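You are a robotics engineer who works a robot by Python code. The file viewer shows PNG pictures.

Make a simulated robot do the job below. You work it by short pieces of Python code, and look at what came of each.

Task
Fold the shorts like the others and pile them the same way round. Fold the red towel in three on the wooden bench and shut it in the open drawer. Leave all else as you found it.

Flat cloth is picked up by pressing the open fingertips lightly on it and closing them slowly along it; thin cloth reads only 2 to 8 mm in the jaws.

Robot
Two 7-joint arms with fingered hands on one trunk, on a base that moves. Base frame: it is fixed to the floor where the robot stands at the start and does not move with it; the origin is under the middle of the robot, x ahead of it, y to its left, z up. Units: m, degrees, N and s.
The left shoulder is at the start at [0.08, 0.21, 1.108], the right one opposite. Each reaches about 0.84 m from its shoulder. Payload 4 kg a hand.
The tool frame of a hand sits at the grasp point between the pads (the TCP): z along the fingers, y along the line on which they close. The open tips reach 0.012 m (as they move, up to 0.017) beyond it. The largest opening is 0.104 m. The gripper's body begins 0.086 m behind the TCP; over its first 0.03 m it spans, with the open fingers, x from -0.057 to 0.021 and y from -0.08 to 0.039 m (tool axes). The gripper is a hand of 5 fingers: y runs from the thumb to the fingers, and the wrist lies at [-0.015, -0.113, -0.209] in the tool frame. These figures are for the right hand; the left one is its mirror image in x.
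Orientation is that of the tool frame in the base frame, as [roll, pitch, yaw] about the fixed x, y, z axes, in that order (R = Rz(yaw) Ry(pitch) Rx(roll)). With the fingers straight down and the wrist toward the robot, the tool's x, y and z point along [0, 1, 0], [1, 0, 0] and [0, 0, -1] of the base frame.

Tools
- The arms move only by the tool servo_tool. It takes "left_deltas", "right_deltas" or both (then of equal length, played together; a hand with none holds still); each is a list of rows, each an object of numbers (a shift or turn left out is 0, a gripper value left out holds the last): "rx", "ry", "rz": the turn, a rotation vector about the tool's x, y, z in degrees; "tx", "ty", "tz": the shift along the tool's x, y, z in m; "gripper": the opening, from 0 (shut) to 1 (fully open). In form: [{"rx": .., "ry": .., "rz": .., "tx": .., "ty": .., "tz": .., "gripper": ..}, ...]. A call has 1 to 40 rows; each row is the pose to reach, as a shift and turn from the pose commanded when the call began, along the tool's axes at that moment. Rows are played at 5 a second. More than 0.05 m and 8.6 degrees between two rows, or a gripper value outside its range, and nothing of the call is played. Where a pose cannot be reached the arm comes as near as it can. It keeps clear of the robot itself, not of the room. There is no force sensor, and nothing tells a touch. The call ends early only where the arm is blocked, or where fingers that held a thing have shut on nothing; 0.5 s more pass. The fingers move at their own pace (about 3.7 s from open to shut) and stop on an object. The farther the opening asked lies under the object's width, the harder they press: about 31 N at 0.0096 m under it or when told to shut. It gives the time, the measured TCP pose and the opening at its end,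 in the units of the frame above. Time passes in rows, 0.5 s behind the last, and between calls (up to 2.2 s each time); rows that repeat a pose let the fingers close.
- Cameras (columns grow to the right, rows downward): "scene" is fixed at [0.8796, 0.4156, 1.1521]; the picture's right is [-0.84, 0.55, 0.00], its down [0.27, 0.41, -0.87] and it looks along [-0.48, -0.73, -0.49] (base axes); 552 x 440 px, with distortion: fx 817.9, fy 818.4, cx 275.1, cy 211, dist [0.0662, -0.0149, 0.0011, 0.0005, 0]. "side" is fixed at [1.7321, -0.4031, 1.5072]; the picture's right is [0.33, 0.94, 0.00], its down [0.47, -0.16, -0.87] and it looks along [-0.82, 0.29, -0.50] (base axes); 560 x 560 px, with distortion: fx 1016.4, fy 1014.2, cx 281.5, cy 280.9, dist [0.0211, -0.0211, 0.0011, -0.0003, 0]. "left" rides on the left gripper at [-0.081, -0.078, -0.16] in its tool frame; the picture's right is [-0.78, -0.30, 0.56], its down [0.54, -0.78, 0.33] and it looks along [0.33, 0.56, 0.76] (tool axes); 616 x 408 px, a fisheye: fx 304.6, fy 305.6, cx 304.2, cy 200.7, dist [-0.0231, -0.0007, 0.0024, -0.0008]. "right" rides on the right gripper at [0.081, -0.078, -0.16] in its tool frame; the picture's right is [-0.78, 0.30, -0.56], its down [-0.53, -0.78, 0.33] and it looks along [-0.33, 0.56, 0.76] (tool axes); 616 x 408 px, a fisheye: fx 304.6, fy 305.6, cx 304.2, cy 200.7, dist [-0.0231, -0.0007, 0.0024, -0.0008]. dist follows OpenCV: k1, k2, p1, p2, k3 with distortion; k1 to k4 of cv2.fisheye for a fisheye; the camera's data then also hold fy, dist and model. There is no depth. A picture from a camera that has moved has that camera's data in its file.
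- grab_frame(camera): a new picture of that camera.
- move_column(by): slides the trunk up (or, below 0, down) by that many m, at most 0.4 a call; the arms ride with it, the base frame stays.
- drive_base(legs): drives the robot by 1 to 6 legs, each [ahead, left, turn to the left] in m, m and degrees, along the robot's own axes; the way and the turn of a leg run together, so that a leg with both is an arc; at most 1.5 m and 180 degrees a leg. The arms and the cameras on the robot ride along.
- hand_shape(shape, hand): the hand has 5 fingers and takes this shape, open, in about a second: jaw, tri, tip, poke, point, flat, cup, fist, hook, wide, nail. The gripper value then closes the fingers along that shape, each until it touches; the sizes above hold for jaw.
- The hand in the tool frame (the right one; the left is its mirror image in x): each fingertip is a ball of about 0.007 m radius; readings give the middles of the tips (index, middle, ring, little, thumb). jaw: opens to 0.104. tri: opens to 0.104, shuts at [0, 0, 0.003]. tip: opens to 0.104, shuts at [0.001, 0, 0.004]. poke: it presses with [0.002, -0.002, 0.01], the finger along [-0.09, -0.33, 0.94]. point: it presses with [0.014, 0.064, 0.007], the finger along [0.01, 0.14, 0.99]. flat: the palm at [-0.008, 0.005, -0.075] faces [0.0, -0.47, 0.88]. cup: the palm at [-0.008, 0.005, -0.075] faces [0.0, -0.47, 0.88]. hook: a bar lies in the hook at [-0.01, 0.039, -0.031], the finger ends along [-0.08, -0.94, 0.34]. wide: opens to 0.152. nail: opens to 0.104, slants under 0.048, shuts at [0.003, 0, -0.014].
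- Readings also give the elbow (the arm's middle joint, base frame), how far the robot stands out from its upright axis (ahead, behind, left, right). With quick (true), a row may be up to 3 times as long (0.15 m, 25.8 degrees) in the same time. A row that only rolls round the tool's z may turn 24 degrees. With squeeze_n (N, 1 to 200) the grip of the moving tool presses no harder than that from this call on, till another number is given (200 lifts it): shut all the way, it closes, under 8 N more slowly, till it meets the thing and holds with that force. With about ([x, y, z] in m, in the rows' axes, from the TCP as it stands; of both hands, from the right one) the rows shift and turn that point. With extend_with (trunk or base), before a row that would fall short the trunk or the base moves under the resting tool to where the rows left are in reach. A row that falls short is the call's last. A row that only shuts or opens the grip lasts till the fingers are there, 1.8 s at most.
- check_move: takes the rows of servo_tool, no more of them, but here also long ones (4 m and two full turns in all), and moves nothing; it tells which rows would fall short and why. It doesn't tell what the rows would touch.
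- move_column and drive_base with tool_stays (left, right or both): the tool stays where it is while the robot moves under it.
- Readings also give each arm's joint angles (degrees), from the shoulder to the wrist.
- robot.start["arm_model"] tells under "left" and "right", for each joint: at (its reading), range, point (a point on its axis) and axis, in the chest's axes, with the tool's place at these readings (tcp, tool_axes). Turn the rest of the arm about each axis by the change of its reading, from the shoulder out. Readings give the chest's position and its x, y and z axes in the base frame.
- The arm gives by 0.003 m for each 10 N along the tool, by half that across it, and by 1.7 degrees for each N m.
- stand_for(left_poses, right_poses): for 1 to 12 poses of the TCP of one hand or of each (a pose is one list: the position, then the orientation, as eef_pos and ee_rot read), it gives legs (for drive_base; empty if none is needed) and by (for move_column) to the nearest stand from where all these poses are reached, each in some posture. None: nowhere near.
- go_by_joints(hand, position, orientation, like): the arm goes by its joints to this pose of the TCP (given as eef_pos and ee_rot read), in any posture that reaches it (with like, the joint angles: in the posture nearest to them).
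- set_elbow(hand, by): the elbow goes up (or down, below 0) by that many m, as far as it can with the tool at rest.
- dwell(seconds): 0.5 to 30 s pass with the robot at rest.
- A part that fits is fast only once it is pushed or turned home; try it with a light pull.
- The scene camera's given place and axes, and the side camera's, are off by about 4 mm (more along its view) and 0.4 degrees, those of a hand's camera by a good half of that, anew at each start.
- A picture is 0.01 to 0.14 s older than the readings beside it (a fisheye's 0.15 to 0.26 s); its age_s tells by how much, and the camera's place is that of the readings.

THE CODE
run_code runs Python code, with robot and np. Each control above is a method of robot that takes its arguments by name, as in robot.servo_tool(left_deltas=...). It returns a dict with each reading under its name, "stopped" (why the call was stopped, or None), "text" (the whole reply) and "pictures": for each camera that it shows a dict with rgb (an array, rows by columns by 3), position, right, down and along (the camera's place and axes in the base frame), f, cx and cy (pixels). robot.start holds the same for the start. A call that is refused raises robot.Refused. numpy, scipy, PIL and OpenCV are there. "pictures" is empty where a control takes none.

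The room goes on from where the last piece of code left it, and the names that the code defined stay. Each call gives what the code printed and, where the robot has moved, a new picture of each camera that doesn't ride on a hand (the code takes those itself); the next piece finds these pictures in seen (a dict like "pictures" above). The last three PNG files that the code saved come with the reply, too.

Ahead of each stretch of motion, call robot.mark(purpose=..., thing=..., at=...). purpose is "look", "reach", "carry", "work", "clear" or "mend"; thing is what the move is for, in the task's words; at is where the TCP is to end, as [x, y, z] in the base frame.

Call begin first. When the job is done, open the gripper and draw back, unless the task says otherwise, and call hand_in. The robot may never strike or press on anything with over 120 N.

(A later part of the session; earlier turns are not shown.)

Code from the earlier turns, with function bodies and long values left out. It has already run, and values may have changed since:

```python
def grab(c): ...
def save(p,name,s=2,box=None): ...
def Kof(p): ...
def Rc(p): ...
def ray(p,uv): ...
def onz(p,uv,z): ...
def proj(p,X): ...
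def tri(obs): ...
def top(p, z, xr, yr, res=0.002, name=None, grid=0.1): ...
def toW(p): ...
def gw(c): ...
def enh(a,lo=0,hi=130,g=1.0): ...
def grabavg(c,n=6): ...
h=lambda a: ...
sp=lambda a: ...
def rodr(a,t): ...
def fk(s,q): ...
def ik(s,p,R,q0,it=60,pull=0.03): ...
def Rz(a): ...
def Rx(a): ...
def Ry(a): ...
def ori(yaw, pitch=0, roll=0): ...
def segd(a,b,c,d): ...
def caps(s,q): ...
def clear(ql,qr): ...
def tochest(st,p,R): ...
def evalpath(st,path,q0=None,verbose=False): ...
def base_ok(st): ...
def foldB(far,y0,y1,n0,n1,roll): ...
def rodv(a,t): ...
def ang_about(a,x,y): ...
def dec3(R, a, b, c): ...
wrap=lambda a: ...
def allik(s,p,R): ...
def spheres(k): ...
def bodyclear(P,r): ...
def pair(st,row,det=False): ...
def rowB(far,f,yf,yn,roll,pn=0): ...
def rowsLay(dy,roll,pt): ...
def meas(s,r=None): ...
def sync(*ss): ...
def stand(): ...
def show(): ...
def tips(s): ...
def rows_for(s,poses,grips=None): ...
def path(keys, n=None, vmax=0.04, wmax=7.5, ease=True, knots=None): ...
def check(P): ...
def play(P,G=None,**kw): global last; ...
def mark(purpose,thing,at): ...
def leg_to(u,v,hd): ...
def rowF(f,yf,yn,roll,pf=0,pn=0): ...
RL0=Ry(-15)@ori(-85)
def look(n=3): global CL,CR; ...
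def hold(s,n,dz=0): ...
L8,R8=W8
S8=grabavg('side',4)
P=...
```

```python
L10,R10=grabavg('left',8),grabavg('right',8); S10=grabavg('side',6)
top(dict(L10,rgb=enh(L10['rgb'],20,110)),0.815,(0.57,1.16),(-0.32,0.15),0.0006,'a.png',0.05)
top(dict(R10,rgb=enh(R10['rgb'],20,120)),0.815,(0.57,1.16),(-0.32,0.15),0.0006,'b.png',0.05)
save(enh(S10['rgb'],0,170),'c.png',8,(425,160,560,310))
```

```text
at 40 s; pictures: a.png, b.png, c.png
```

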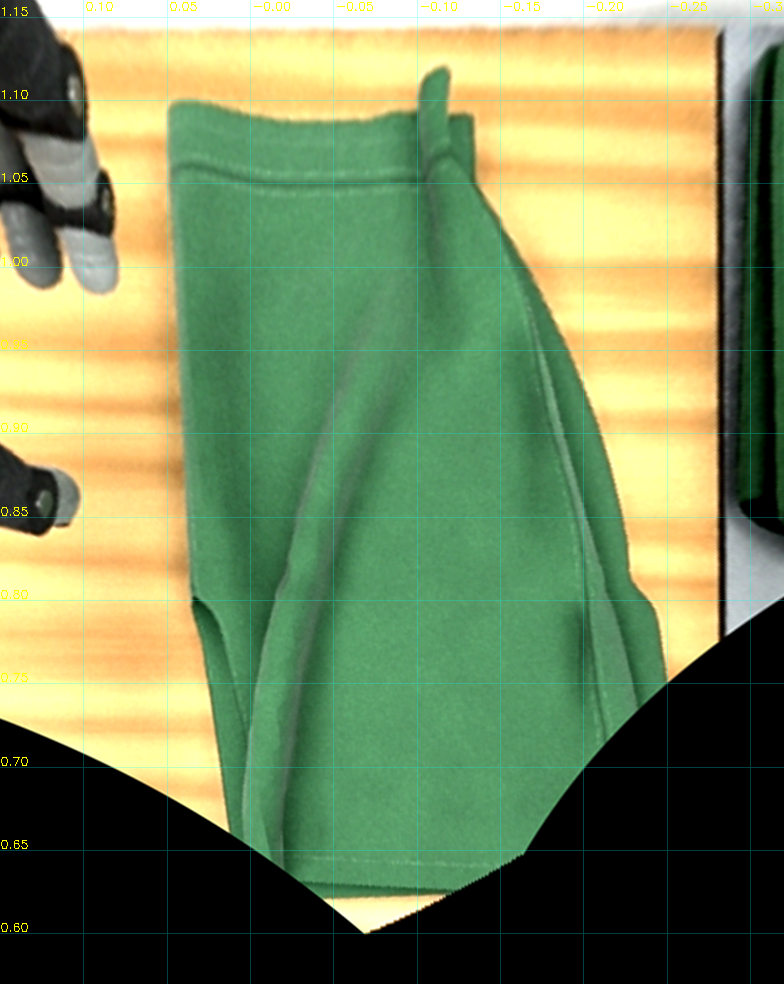

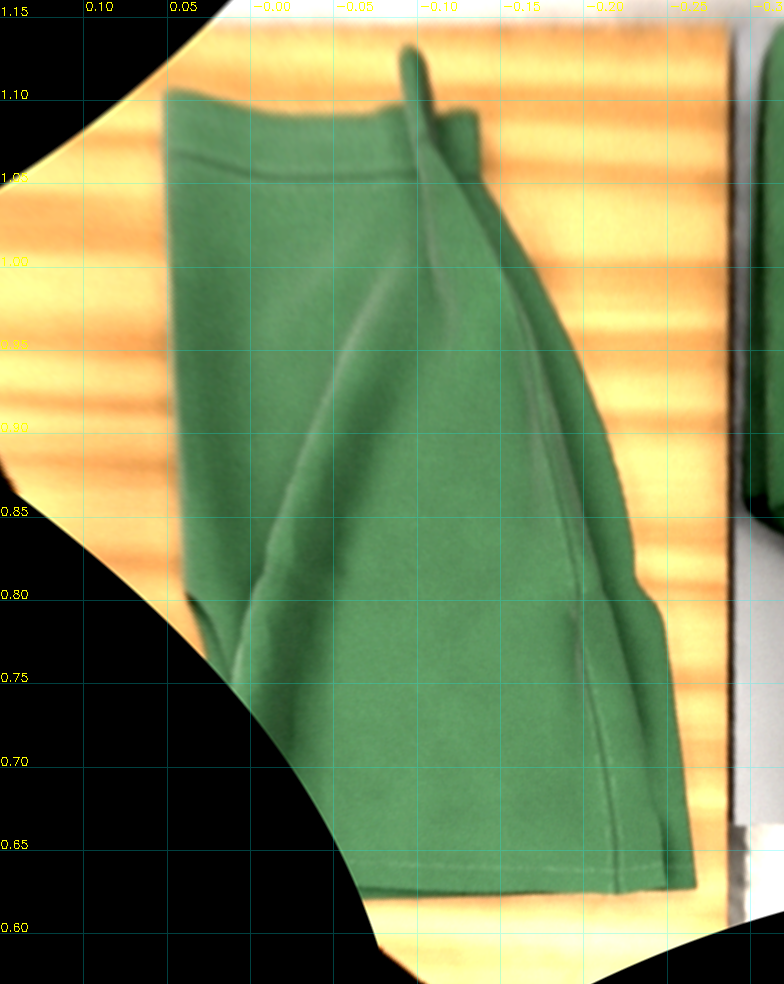

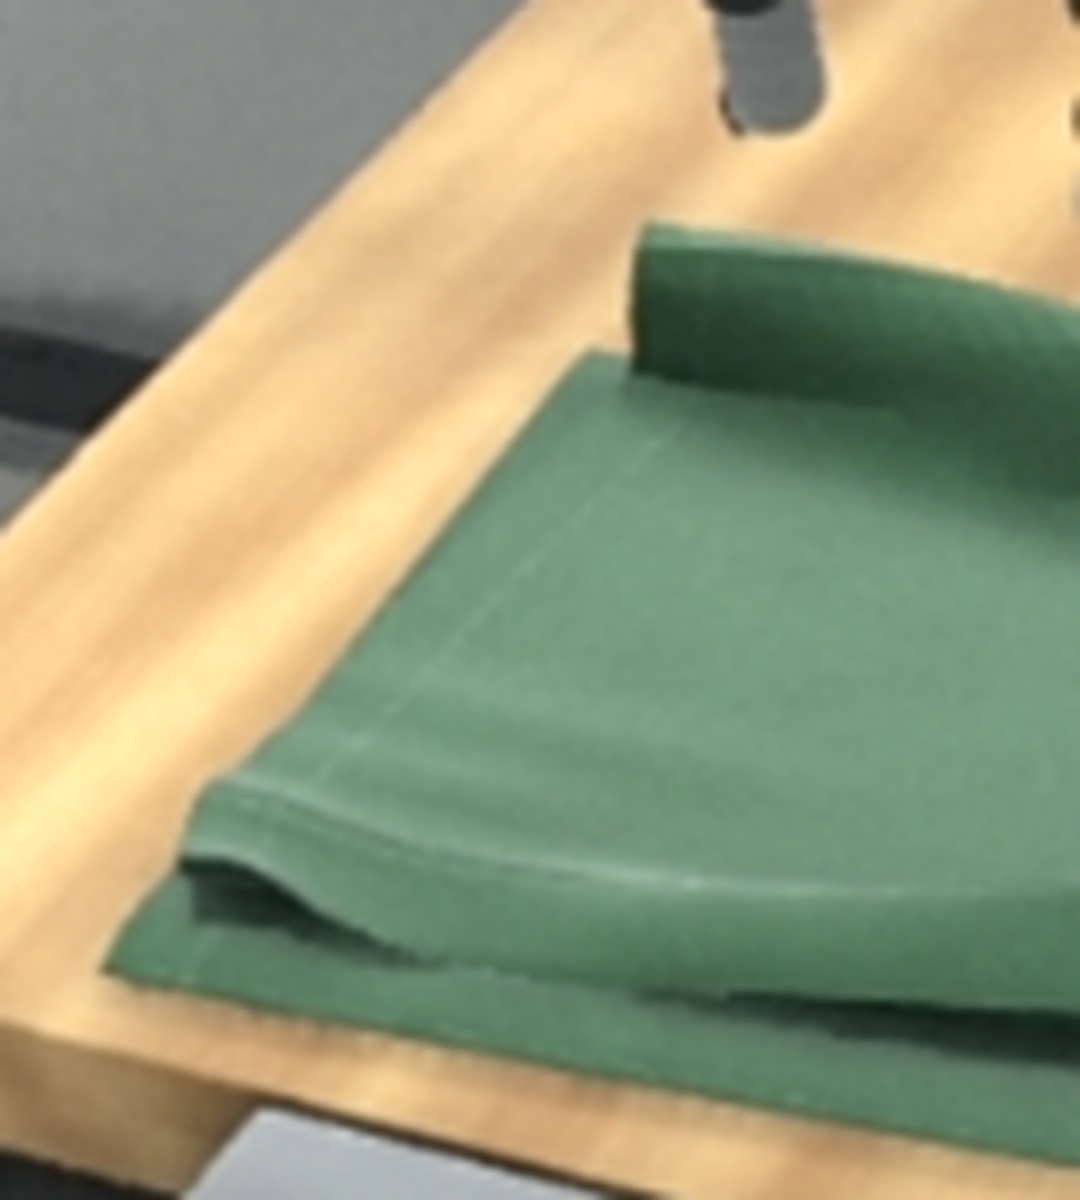

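```python
print('waist tip',tri([(L10,h((752,161))),(R10,h((404,63)))]))
print('waist band line at top',tri([(L10,h((783,196))),(R10,h((385,95)))]))
print('waist lower corner',tri([(L10,h((786,165))),(R10,h((425,104)))]))
print('waist fold',tri([(L10,h((609,302))),(R10,h((267,9)))]))
s8=lambda a,b:(425+a/8-.44,160+b/8-.44)
print('seam hem',tri([(S10,s8(215,780)),(R10,h((242,739)))]))
print('crease hem',tri([(S10,s8(180,860)),(R10,h((294,752)))]))
print('lower hem',tri([(S10,s8(102,968)),(R10,h((323,767)))]))
print('ridge kink',tri([(L10,h((888,565))),(R10,h((92,265)))]))
print('crotch',tri([(L10,h((817,628))),(R10,h((25,259)))]))
save(enh(L10['rgb'],10,110),'a.png',10,(340,60,450,140)); save(enh(R10['rgb'],10,120),'b.png',10,(140,10,240,110))
```

```text
waist tip (array([ 1.071 , -0.1076,  0.8594]), [0.0008, 0.0008])
waist band line at top (array([ 1.0484, -0.1091,  0.8383]), [0.0028, 0.0028])
waist lower corner (array([ 1.0938, -0.1345,  0.8129]), [0.0019, 0.0019])
waist fold (array([1.0974, 0.0457, 0.8178]), [0.0024, 0.0024])
seam hem (array([ 0.6253, -0.2211,  0.8232]), [0.0025, 0.0025])
crease hem (array([ 0.6298, -0.2497,  0.8221]), [0.0021, 0.0021])
lower hem (array([ 0.6247, -0.2696,  0.8087]), [0.0022, 0.0022])
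ridge kink (array([ 0.8103, -0.0222,  0.8367]), [0.0052, 0.0052])
crotch (array([0.8005, 0.0332, 0.819 ]), [0.0001, 0.0001])
at 40 s; pictures: a.png, b.png
```

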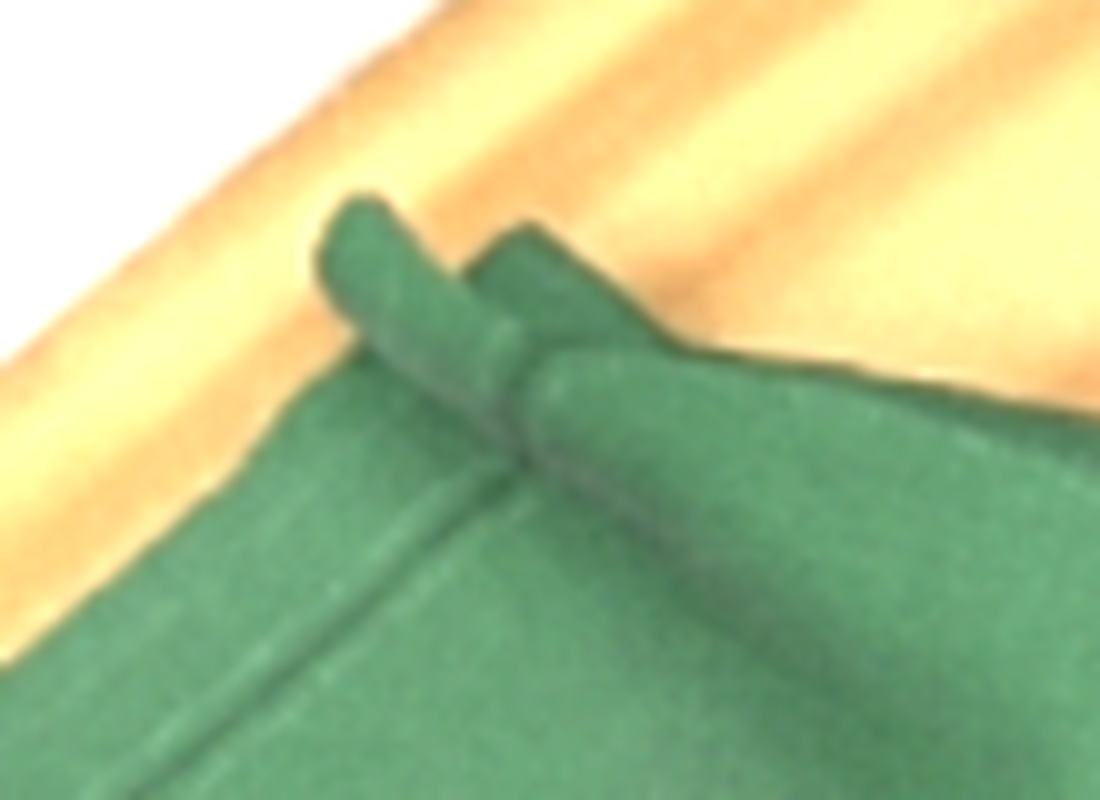

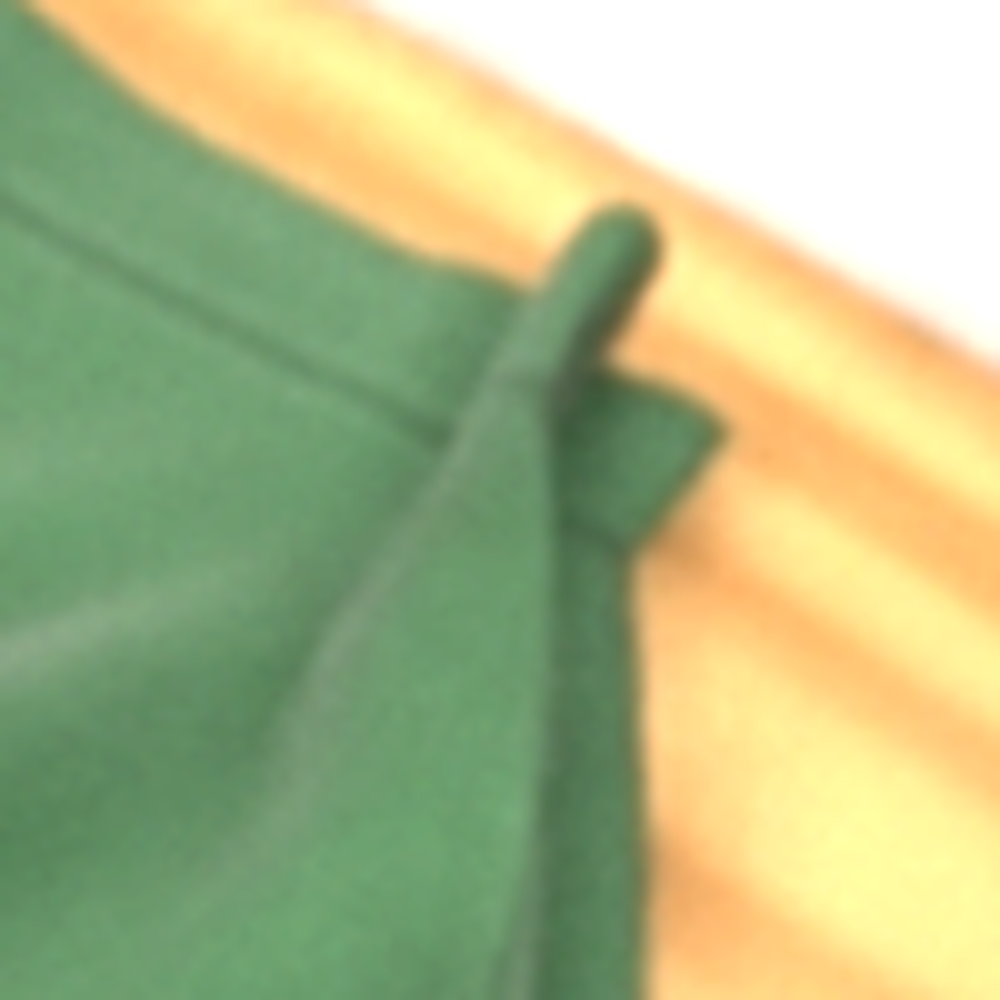

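```python
mark('mend','the shorts',[0.69,-0.21,0.82])
RR1=ori(92)
P=path({'left':[([0.98,-0.05,0.95],ori(-50)),([1.058,-0.115,0.895],RL0),([1.06,-0.118,0.855],RL0)],
        'right':[([0.71,-0.24,0.95],ori(45)),([0.685,-0.211,0.865],RR1),([0.685,-0.211,0.820],RR1)]})
r=check(P); print(len(P['left']))
play(P,{'right':0.42}); show()
W11=look()
```

```text
every row is in reach
left fingertips at the last pose, as now bent (base frame): [[0.898, 0.579, 0.85], [0.91, 0.591, 0.854], [0.92, 0.602, 0.862], [0.93, 0.609, 0.878], [0.855, 0.63, 0.851]]
right fingertips at the last pose, as now bent (base frame): [[0.629, 0.31, 0.816], [0.641, 0.322, 0.816], [0.653, 0.334, 0.82], [0.663, 0.345, 0.832], [0.679, 0.265, 0.817]]
17
t 44.0 stopped None stand [  0.41    0.113 -36.805   1.247]
left [ 1.0599 -0.1172  0.8544] err [-0.1  0.8 -0.6] rot [-0.1  0.  -0.2] w 0.0498 q [-24.1, 64.5, 89.3, 57.9, -26.2, -65.0, -103.6]
right [ 0.6857 -0.2095  0.8198] err [ 0.7  1.5 -0.2] rot [ 0.3  0.1 -0. ] w 0.0436 q [32.1, 42.9, -69.9, 70.1, 76.5, -94.0, -98.1]
at 44 s; pictures: scene, side, left.png, right.png
```

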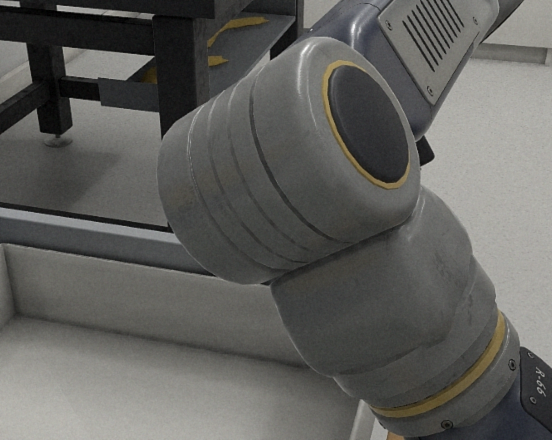

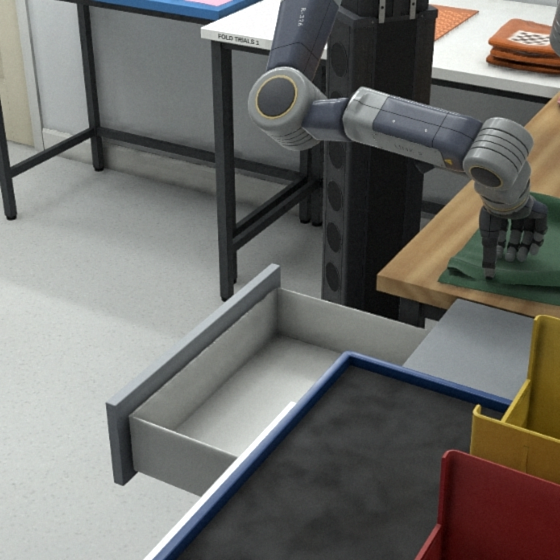

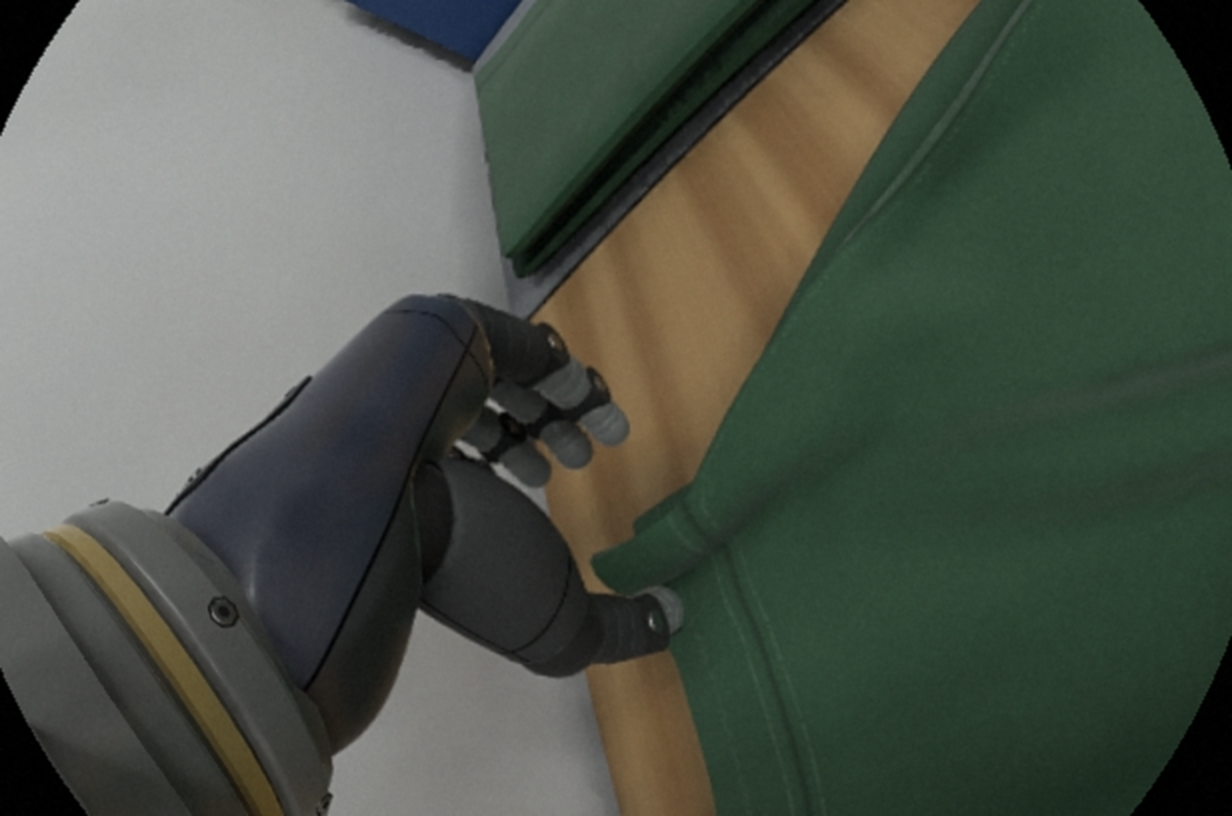

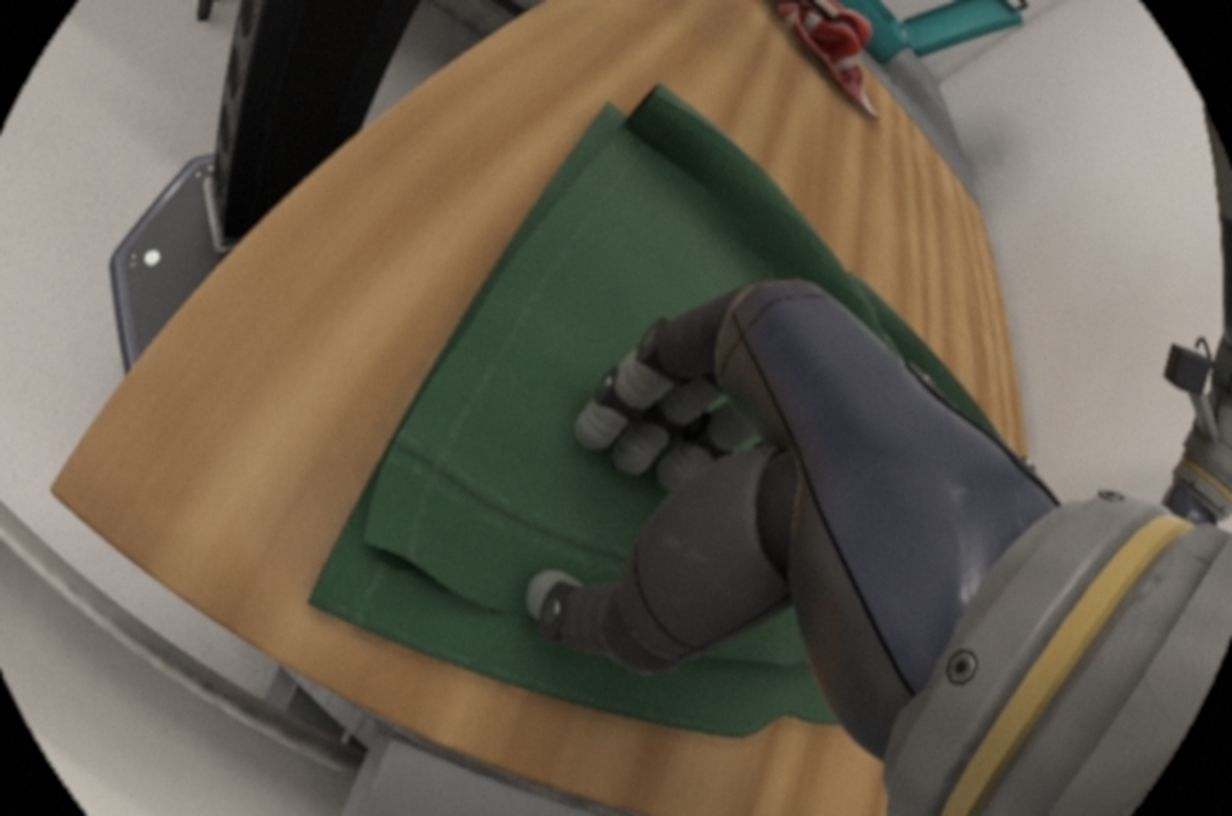

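```python
g=list(np.linspace(0.42,0,8)[1:])+[0]
play({'right':hold('right',len(g),-0.001)},{'right':g}); show()
W12=look()
```

```text
!! t: 47.5
left_eef_pos: [0.8783, 0.6055, 0.8544]
left_ee_rot: [178.6, -14.9, 45.9]
left_width: 0.0498
left_shape: jaw
left_fingertips: [[-0.0061, 0.0332, 0.0039], [0.0101, 0.0328, 0.0034], [0.0274, 0.0329, 0.0005], [0.0426, 0.035, -0.0112], [0.0005, -0.0347, 0.003]]
left_joint angles: [-24.1, 64.5, 89.3, 57.8, -26.2, -64.9, -103.6]
left_elbow: [0.55, 0.456, 1.118]
right_eef_pos: [0.6554, 0.2903, 0.8187]
right_ee_rot: [179.8, -0.1, -137.2]
right_width: 0.0
right_shape: jaw
right_fingertips: [[0.0073, 0.0037, 0.0053], [-0.0125, 0.0009, 0.0033], [-0.0266, 0.0001, 0.0005], [-0.0427, 0.0021, -0.0126], [-0.0023, 0.0047, 0.0015]]
right_joint angles: [32.2, 42.8, -69.9, 70.1, 76.4, -93.9, -98.1]
right_elbow: [0.499, 0.039, 1.023]
right joints allow a turn about the tool's z of: [190.0, -100.0]
trunk travel left (down, up): [-0.622, 0.218]
robot x, y, heading: [0.2354, 0.3537, 4.1]
stands out: [0.72, 0.27, 0.33, 0.41]
chest position: [0.2417, 0.3523, 1.2474]
chest axes: [[0.9974, 0.0714, -0.0031], [-0.0714, 0.9974, 0.0003], [0.0031, -0.0001, 1.0]]
stopped in row 8 (right hand): the held thing left the tool; the commanded pose is now the measured one
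t 47.5 stopped stopped in row 8 (right hand): the held thing left the tool; the commanded pose is now the measured one stand [  0.41    0.113 -36.805   1.247]
left [ 1.0603 -0.1174  0.8544] err [ 0.3  0.6 -0.6] rot [-0.1  0.  -0.2] w 0.0498 q [-24.1, 64.5, 89.3, 57.8, -26.2, -64.9, -103.6]
right [ 0.6855 -0.2097  0.8187] err [0. 0. 0.] rot [0. 0. 0.] w 0.0 q [32.2, 42.8, -69.9, 70.1, 76.4, -93.9, -98.1]
at 50 s; pictures: scene, side, left.png, right.png
```

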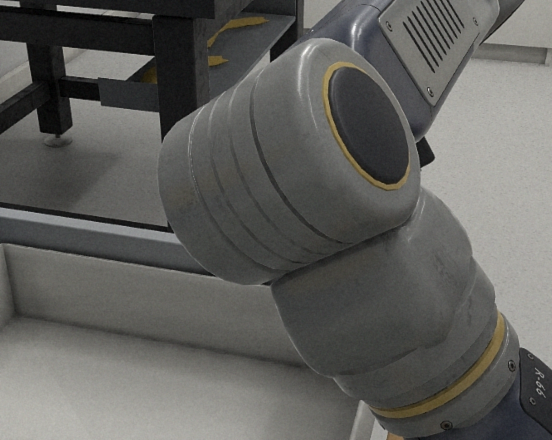

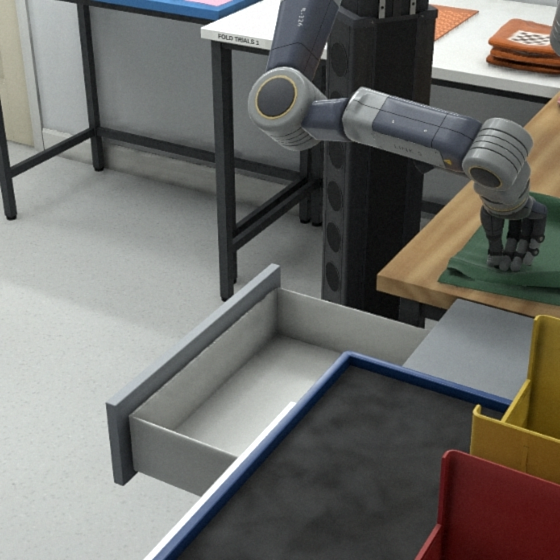

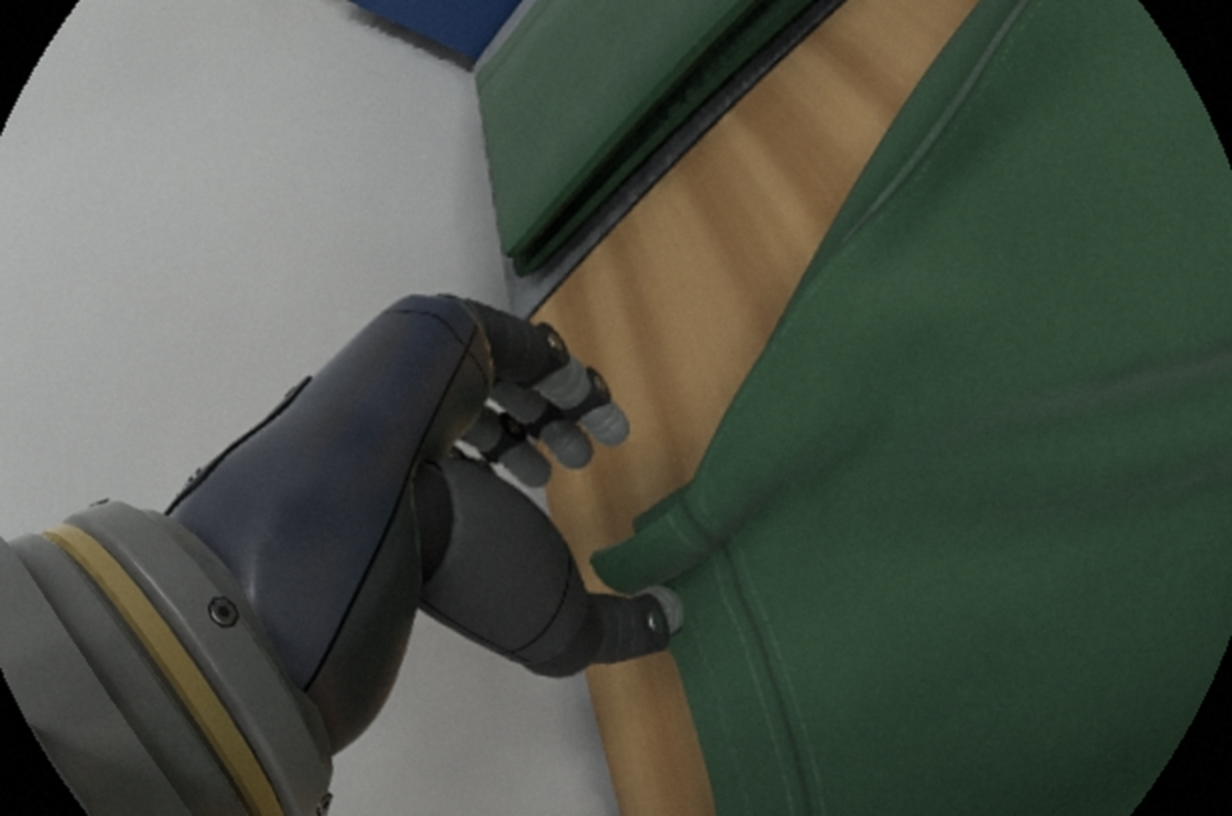

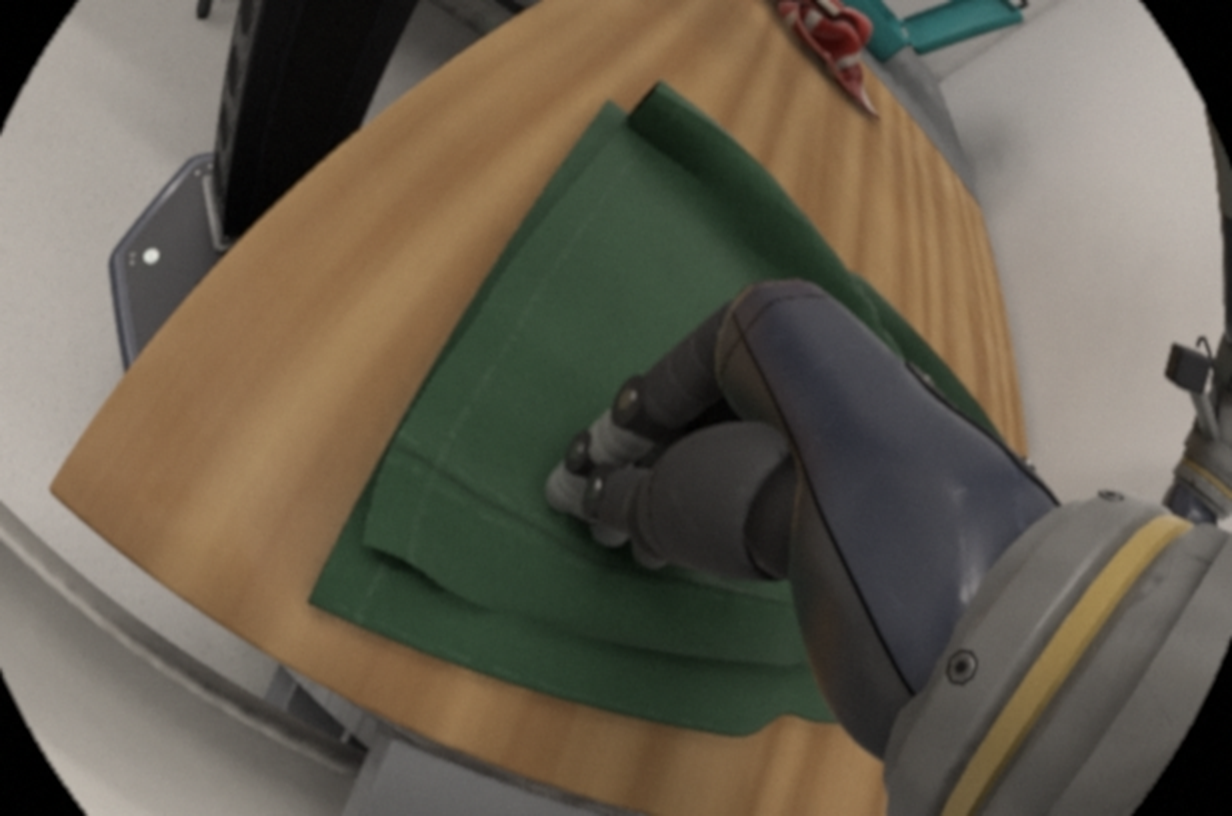

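```python
play(path({'right':[([0.685,-0.210,0.8145],RR1),([0.686,-0.236,0.8145],RR1)]},n=6,knots=[0,1,3])); show()
W13=look()
```

```text
t 53.4 stopped None stand [  0.41    0.113 -36.805   1.247]
left [ 1.0602 -0.1172  0.8543] err [ 0.2  0.8 -0.7] rot [-0.1  0.  -0.2] w 0.0498 q [-24.1, 64.5, 89.3, 57.8, -26.2, -64.9, -103.6]
right [ 0.6862 -0.2348  0.8159] err [0.2 1.2 1.4] rot [ 0.3  0.  -0.1] w 0.0 q [32.1, 44.6, -68.5, 65.6, 77.2, -94.8, -102.2]
at 56 s; pictures: scene, side, left.png, right.png
```

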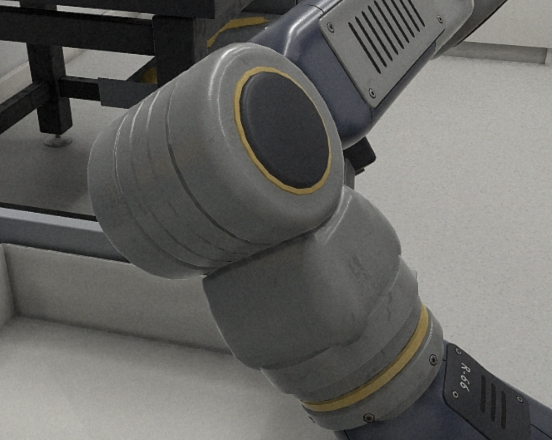

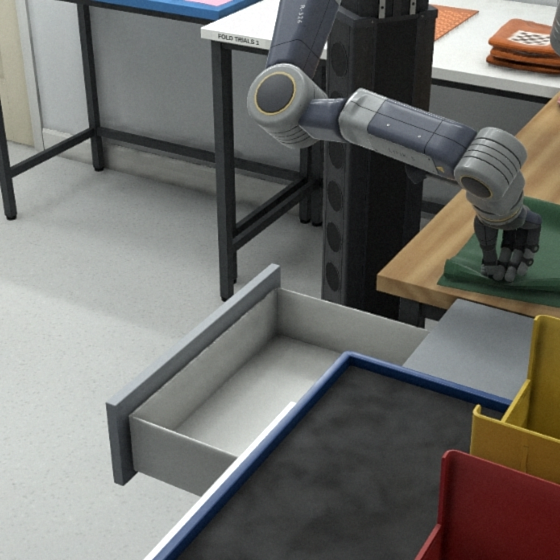

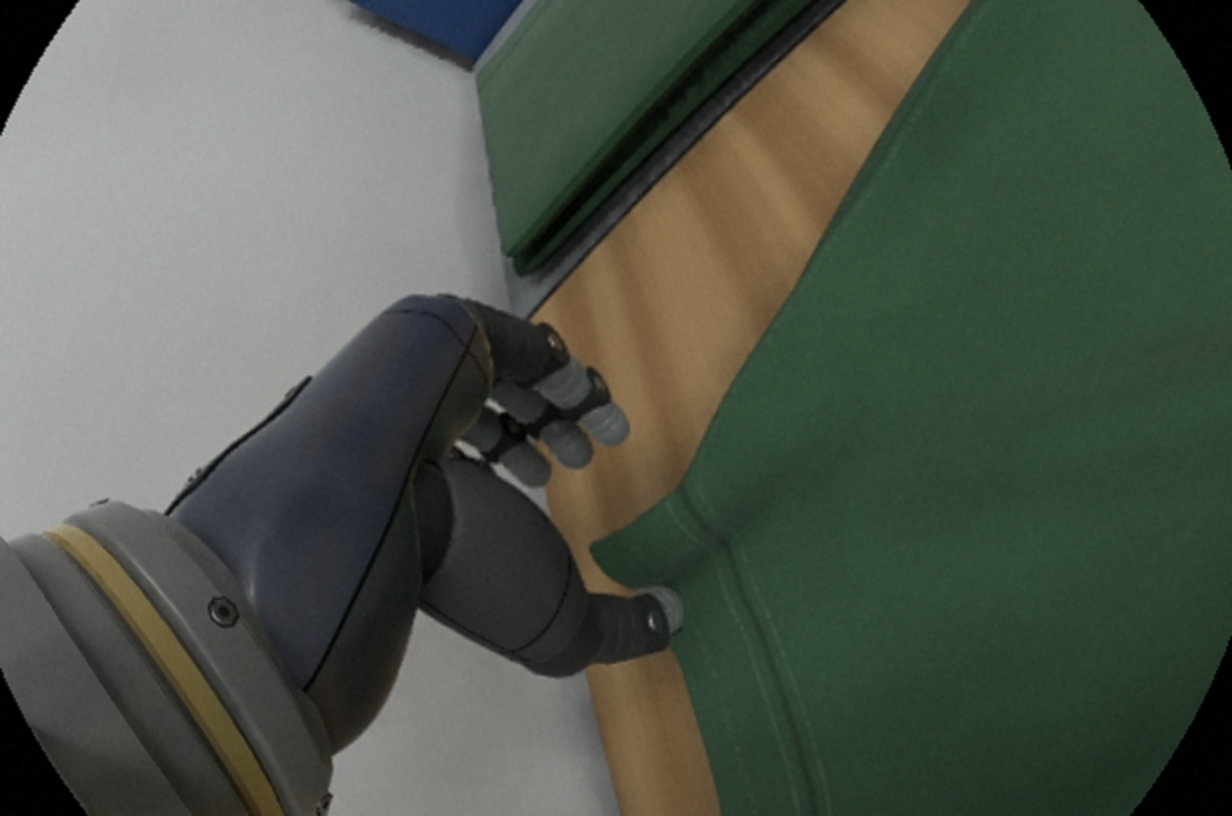

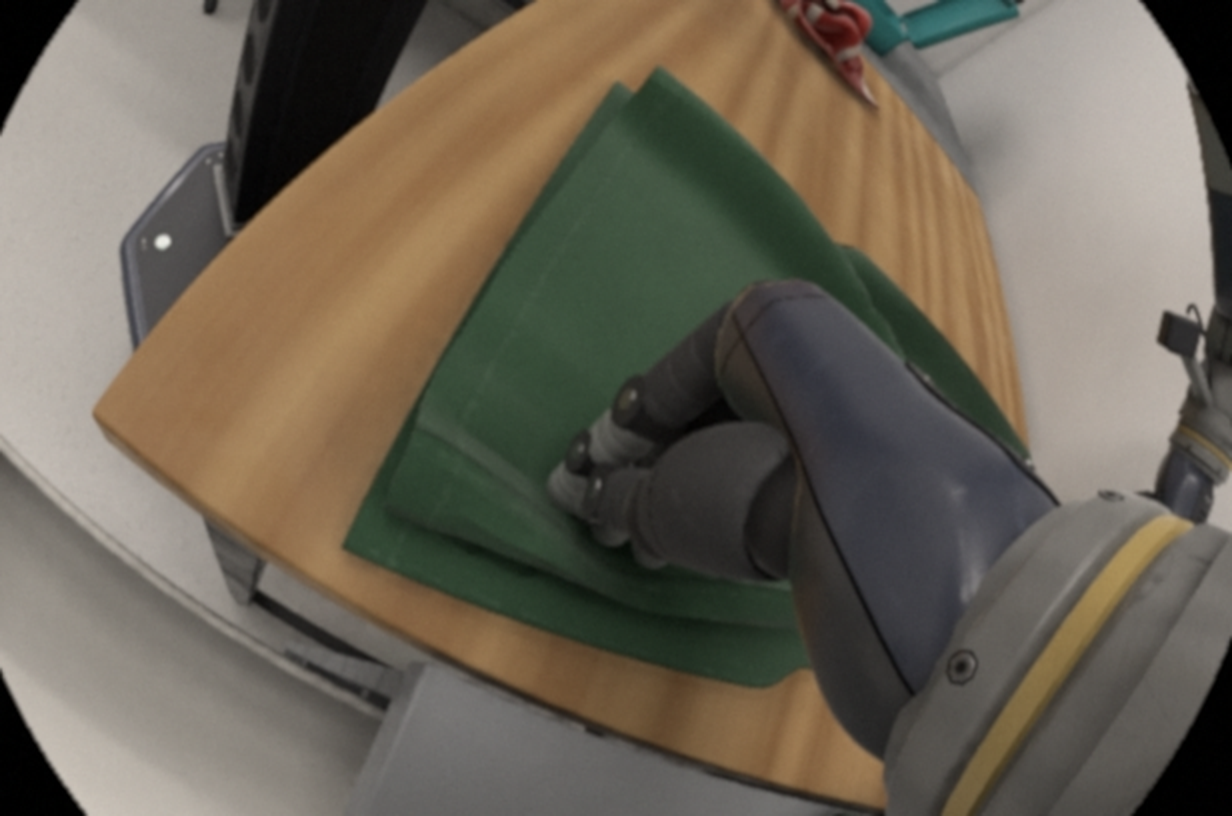

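```python
play(path({'right':[([0.687,-0.25,0.8145],RR1),([0.688,-0.261,0.8145],RR1)],
           'left':[([1.064,-0.14,0.833],RL0),([1.065,-0.158,0.8175],RL0)]},n=7,knots=[0,1,2])); show()
W14=look()
```

```text
t 59.6 stopped None stand [  0.41    0.113 -36.8     1.247]
left [ 1.0649 -0.1571  0.8175] err [-0.1  0.9 -0. ] rot [ 0.   0.  -0.2] w 0.0525 q [-20.2, 62.6, 87.5, 42.9, -27.2, -54.1, -98.8]
right [ 0.6878 -0.2598  0.8158] err [-0.2  1.2  1.3] rot [ 0.1 -0.1  0. ] w 0.0 q [31.6, 46.8, -67.2, 61.1, 78.0, -95.7, -106.0]
at 62 s; pictures: scene, side, left.png, right.png
```

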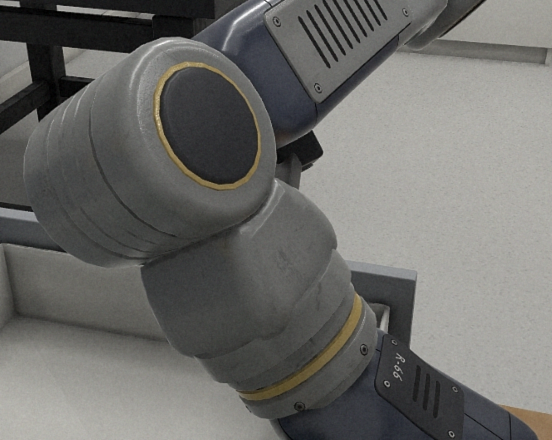

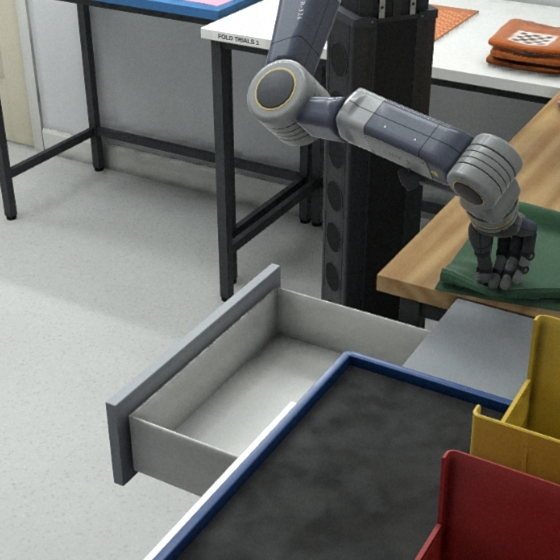

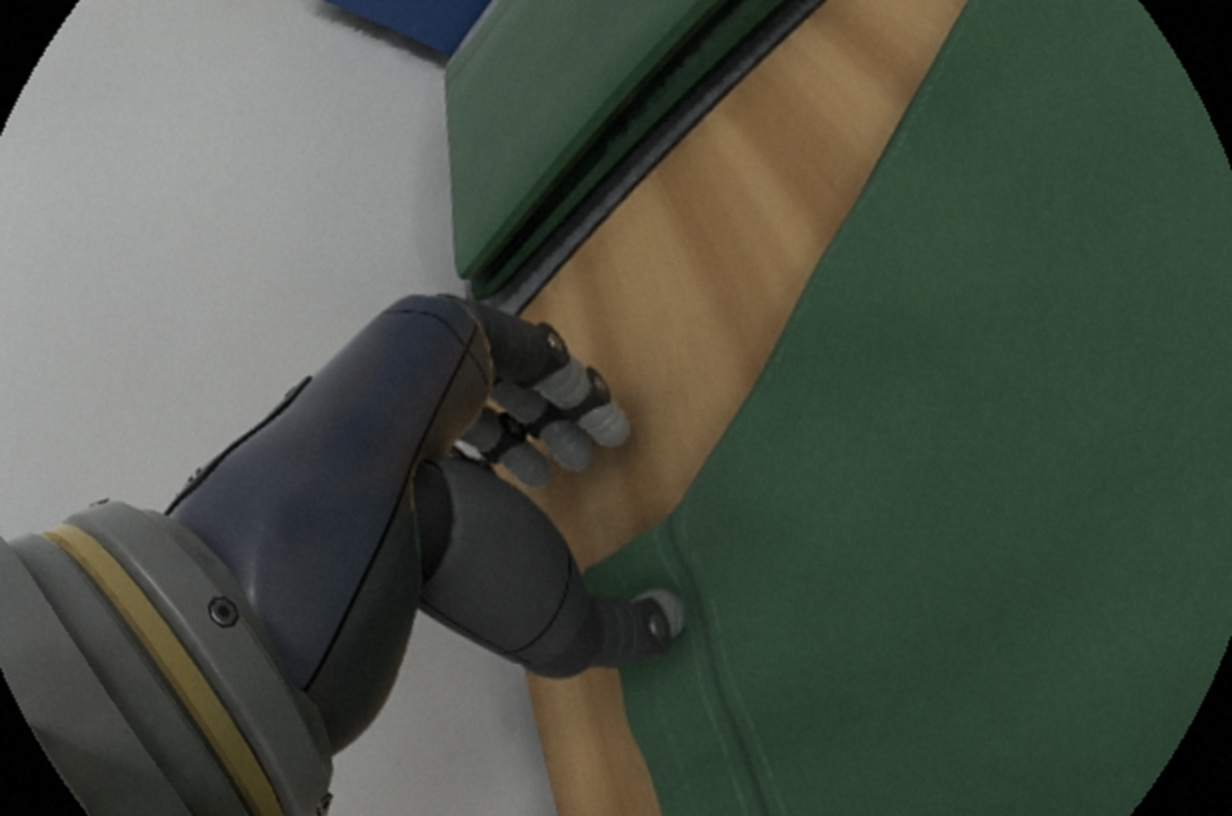

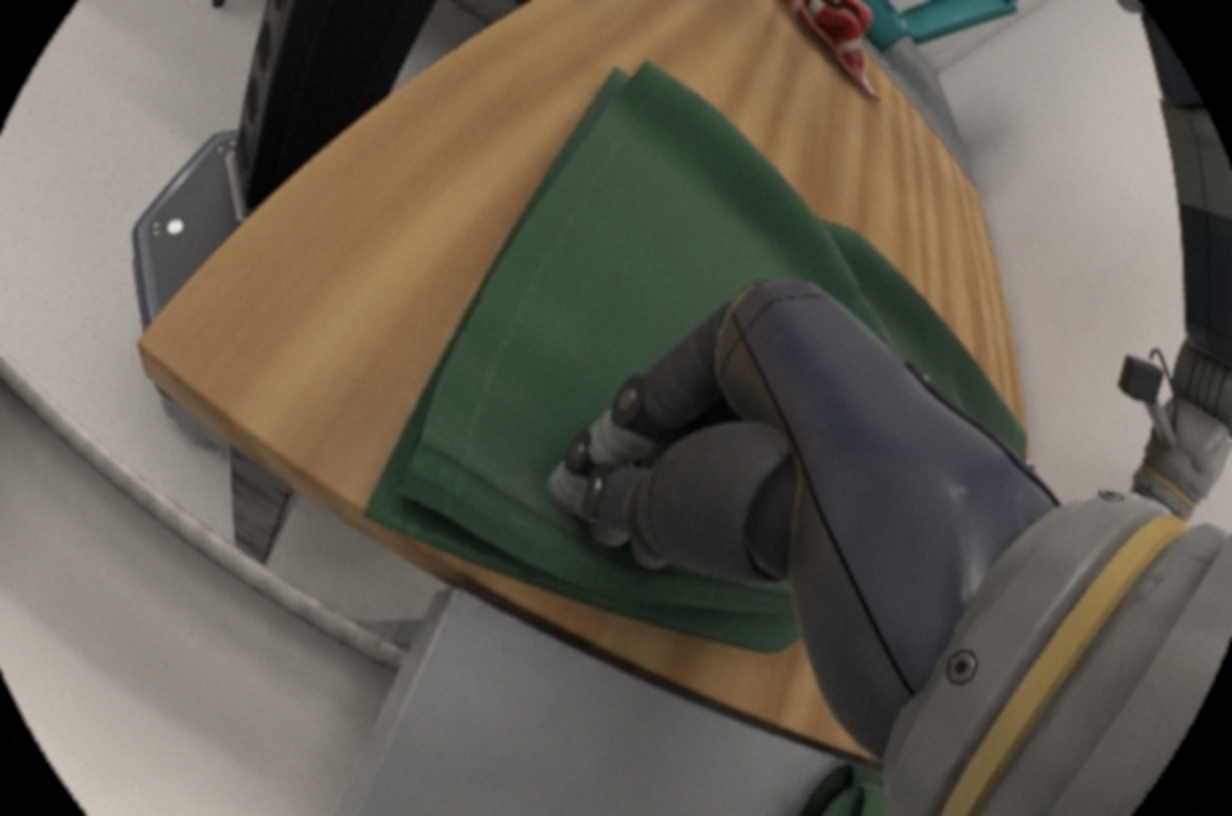

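```python
mark('reach','the shorts',[0.82,0.02,0.82])
P=path({'left':[([1.06,-0.158,0.86],RL0),([0.98,-0.08,0.95],ori(-50)),([0.84,0.03,0.96],ori(-5))],
        'right':[([0.688,-0.262,0.86],RR1),([0.72,-0.28,0.94],ori(45)),([0.79,-0.28,0.96],ori(-5))]})
play(P,{'right':[0,0]+[0.5]*(len(P['left'])-2)}); show()
W15=look(6); L15,R15=W15
top(dict(L15,rgb=enh(L15['rgb'],20,110)),0.812,(0.57,1.16),(-0.32,0.15),0.0006,'a.png',0.05)
top(dict(R15,rgb=enh(R15['rgb'],20,120)),0.812,(0.57,1.16),(-0.32,0.15),0.0006,'b.png',0.05)
```

```text
t 66.2 stopped None stand [  0.41    0.113 -36.805   1.248]
left [0.8402 0.0312 0.9594] err [ 0.2  1.2 -0.6] rot [-0.  -0.3 -0.1] w 0.0515 q [-81.6, 83.8, 109.7, 127.9, -57.3, -43.6, -25.2]
right [ 0.7897 -0.2804  0.9607] err [-0.3 -0.4  0.7] rot [0.2 0.1 0.1] w 0.0502 q [30.7, 44.7, -56.8, 94.2, 37.6, -79.0, 5.0]
at 66 s; pictures: scene, side, right.png, a.png, b.png
```

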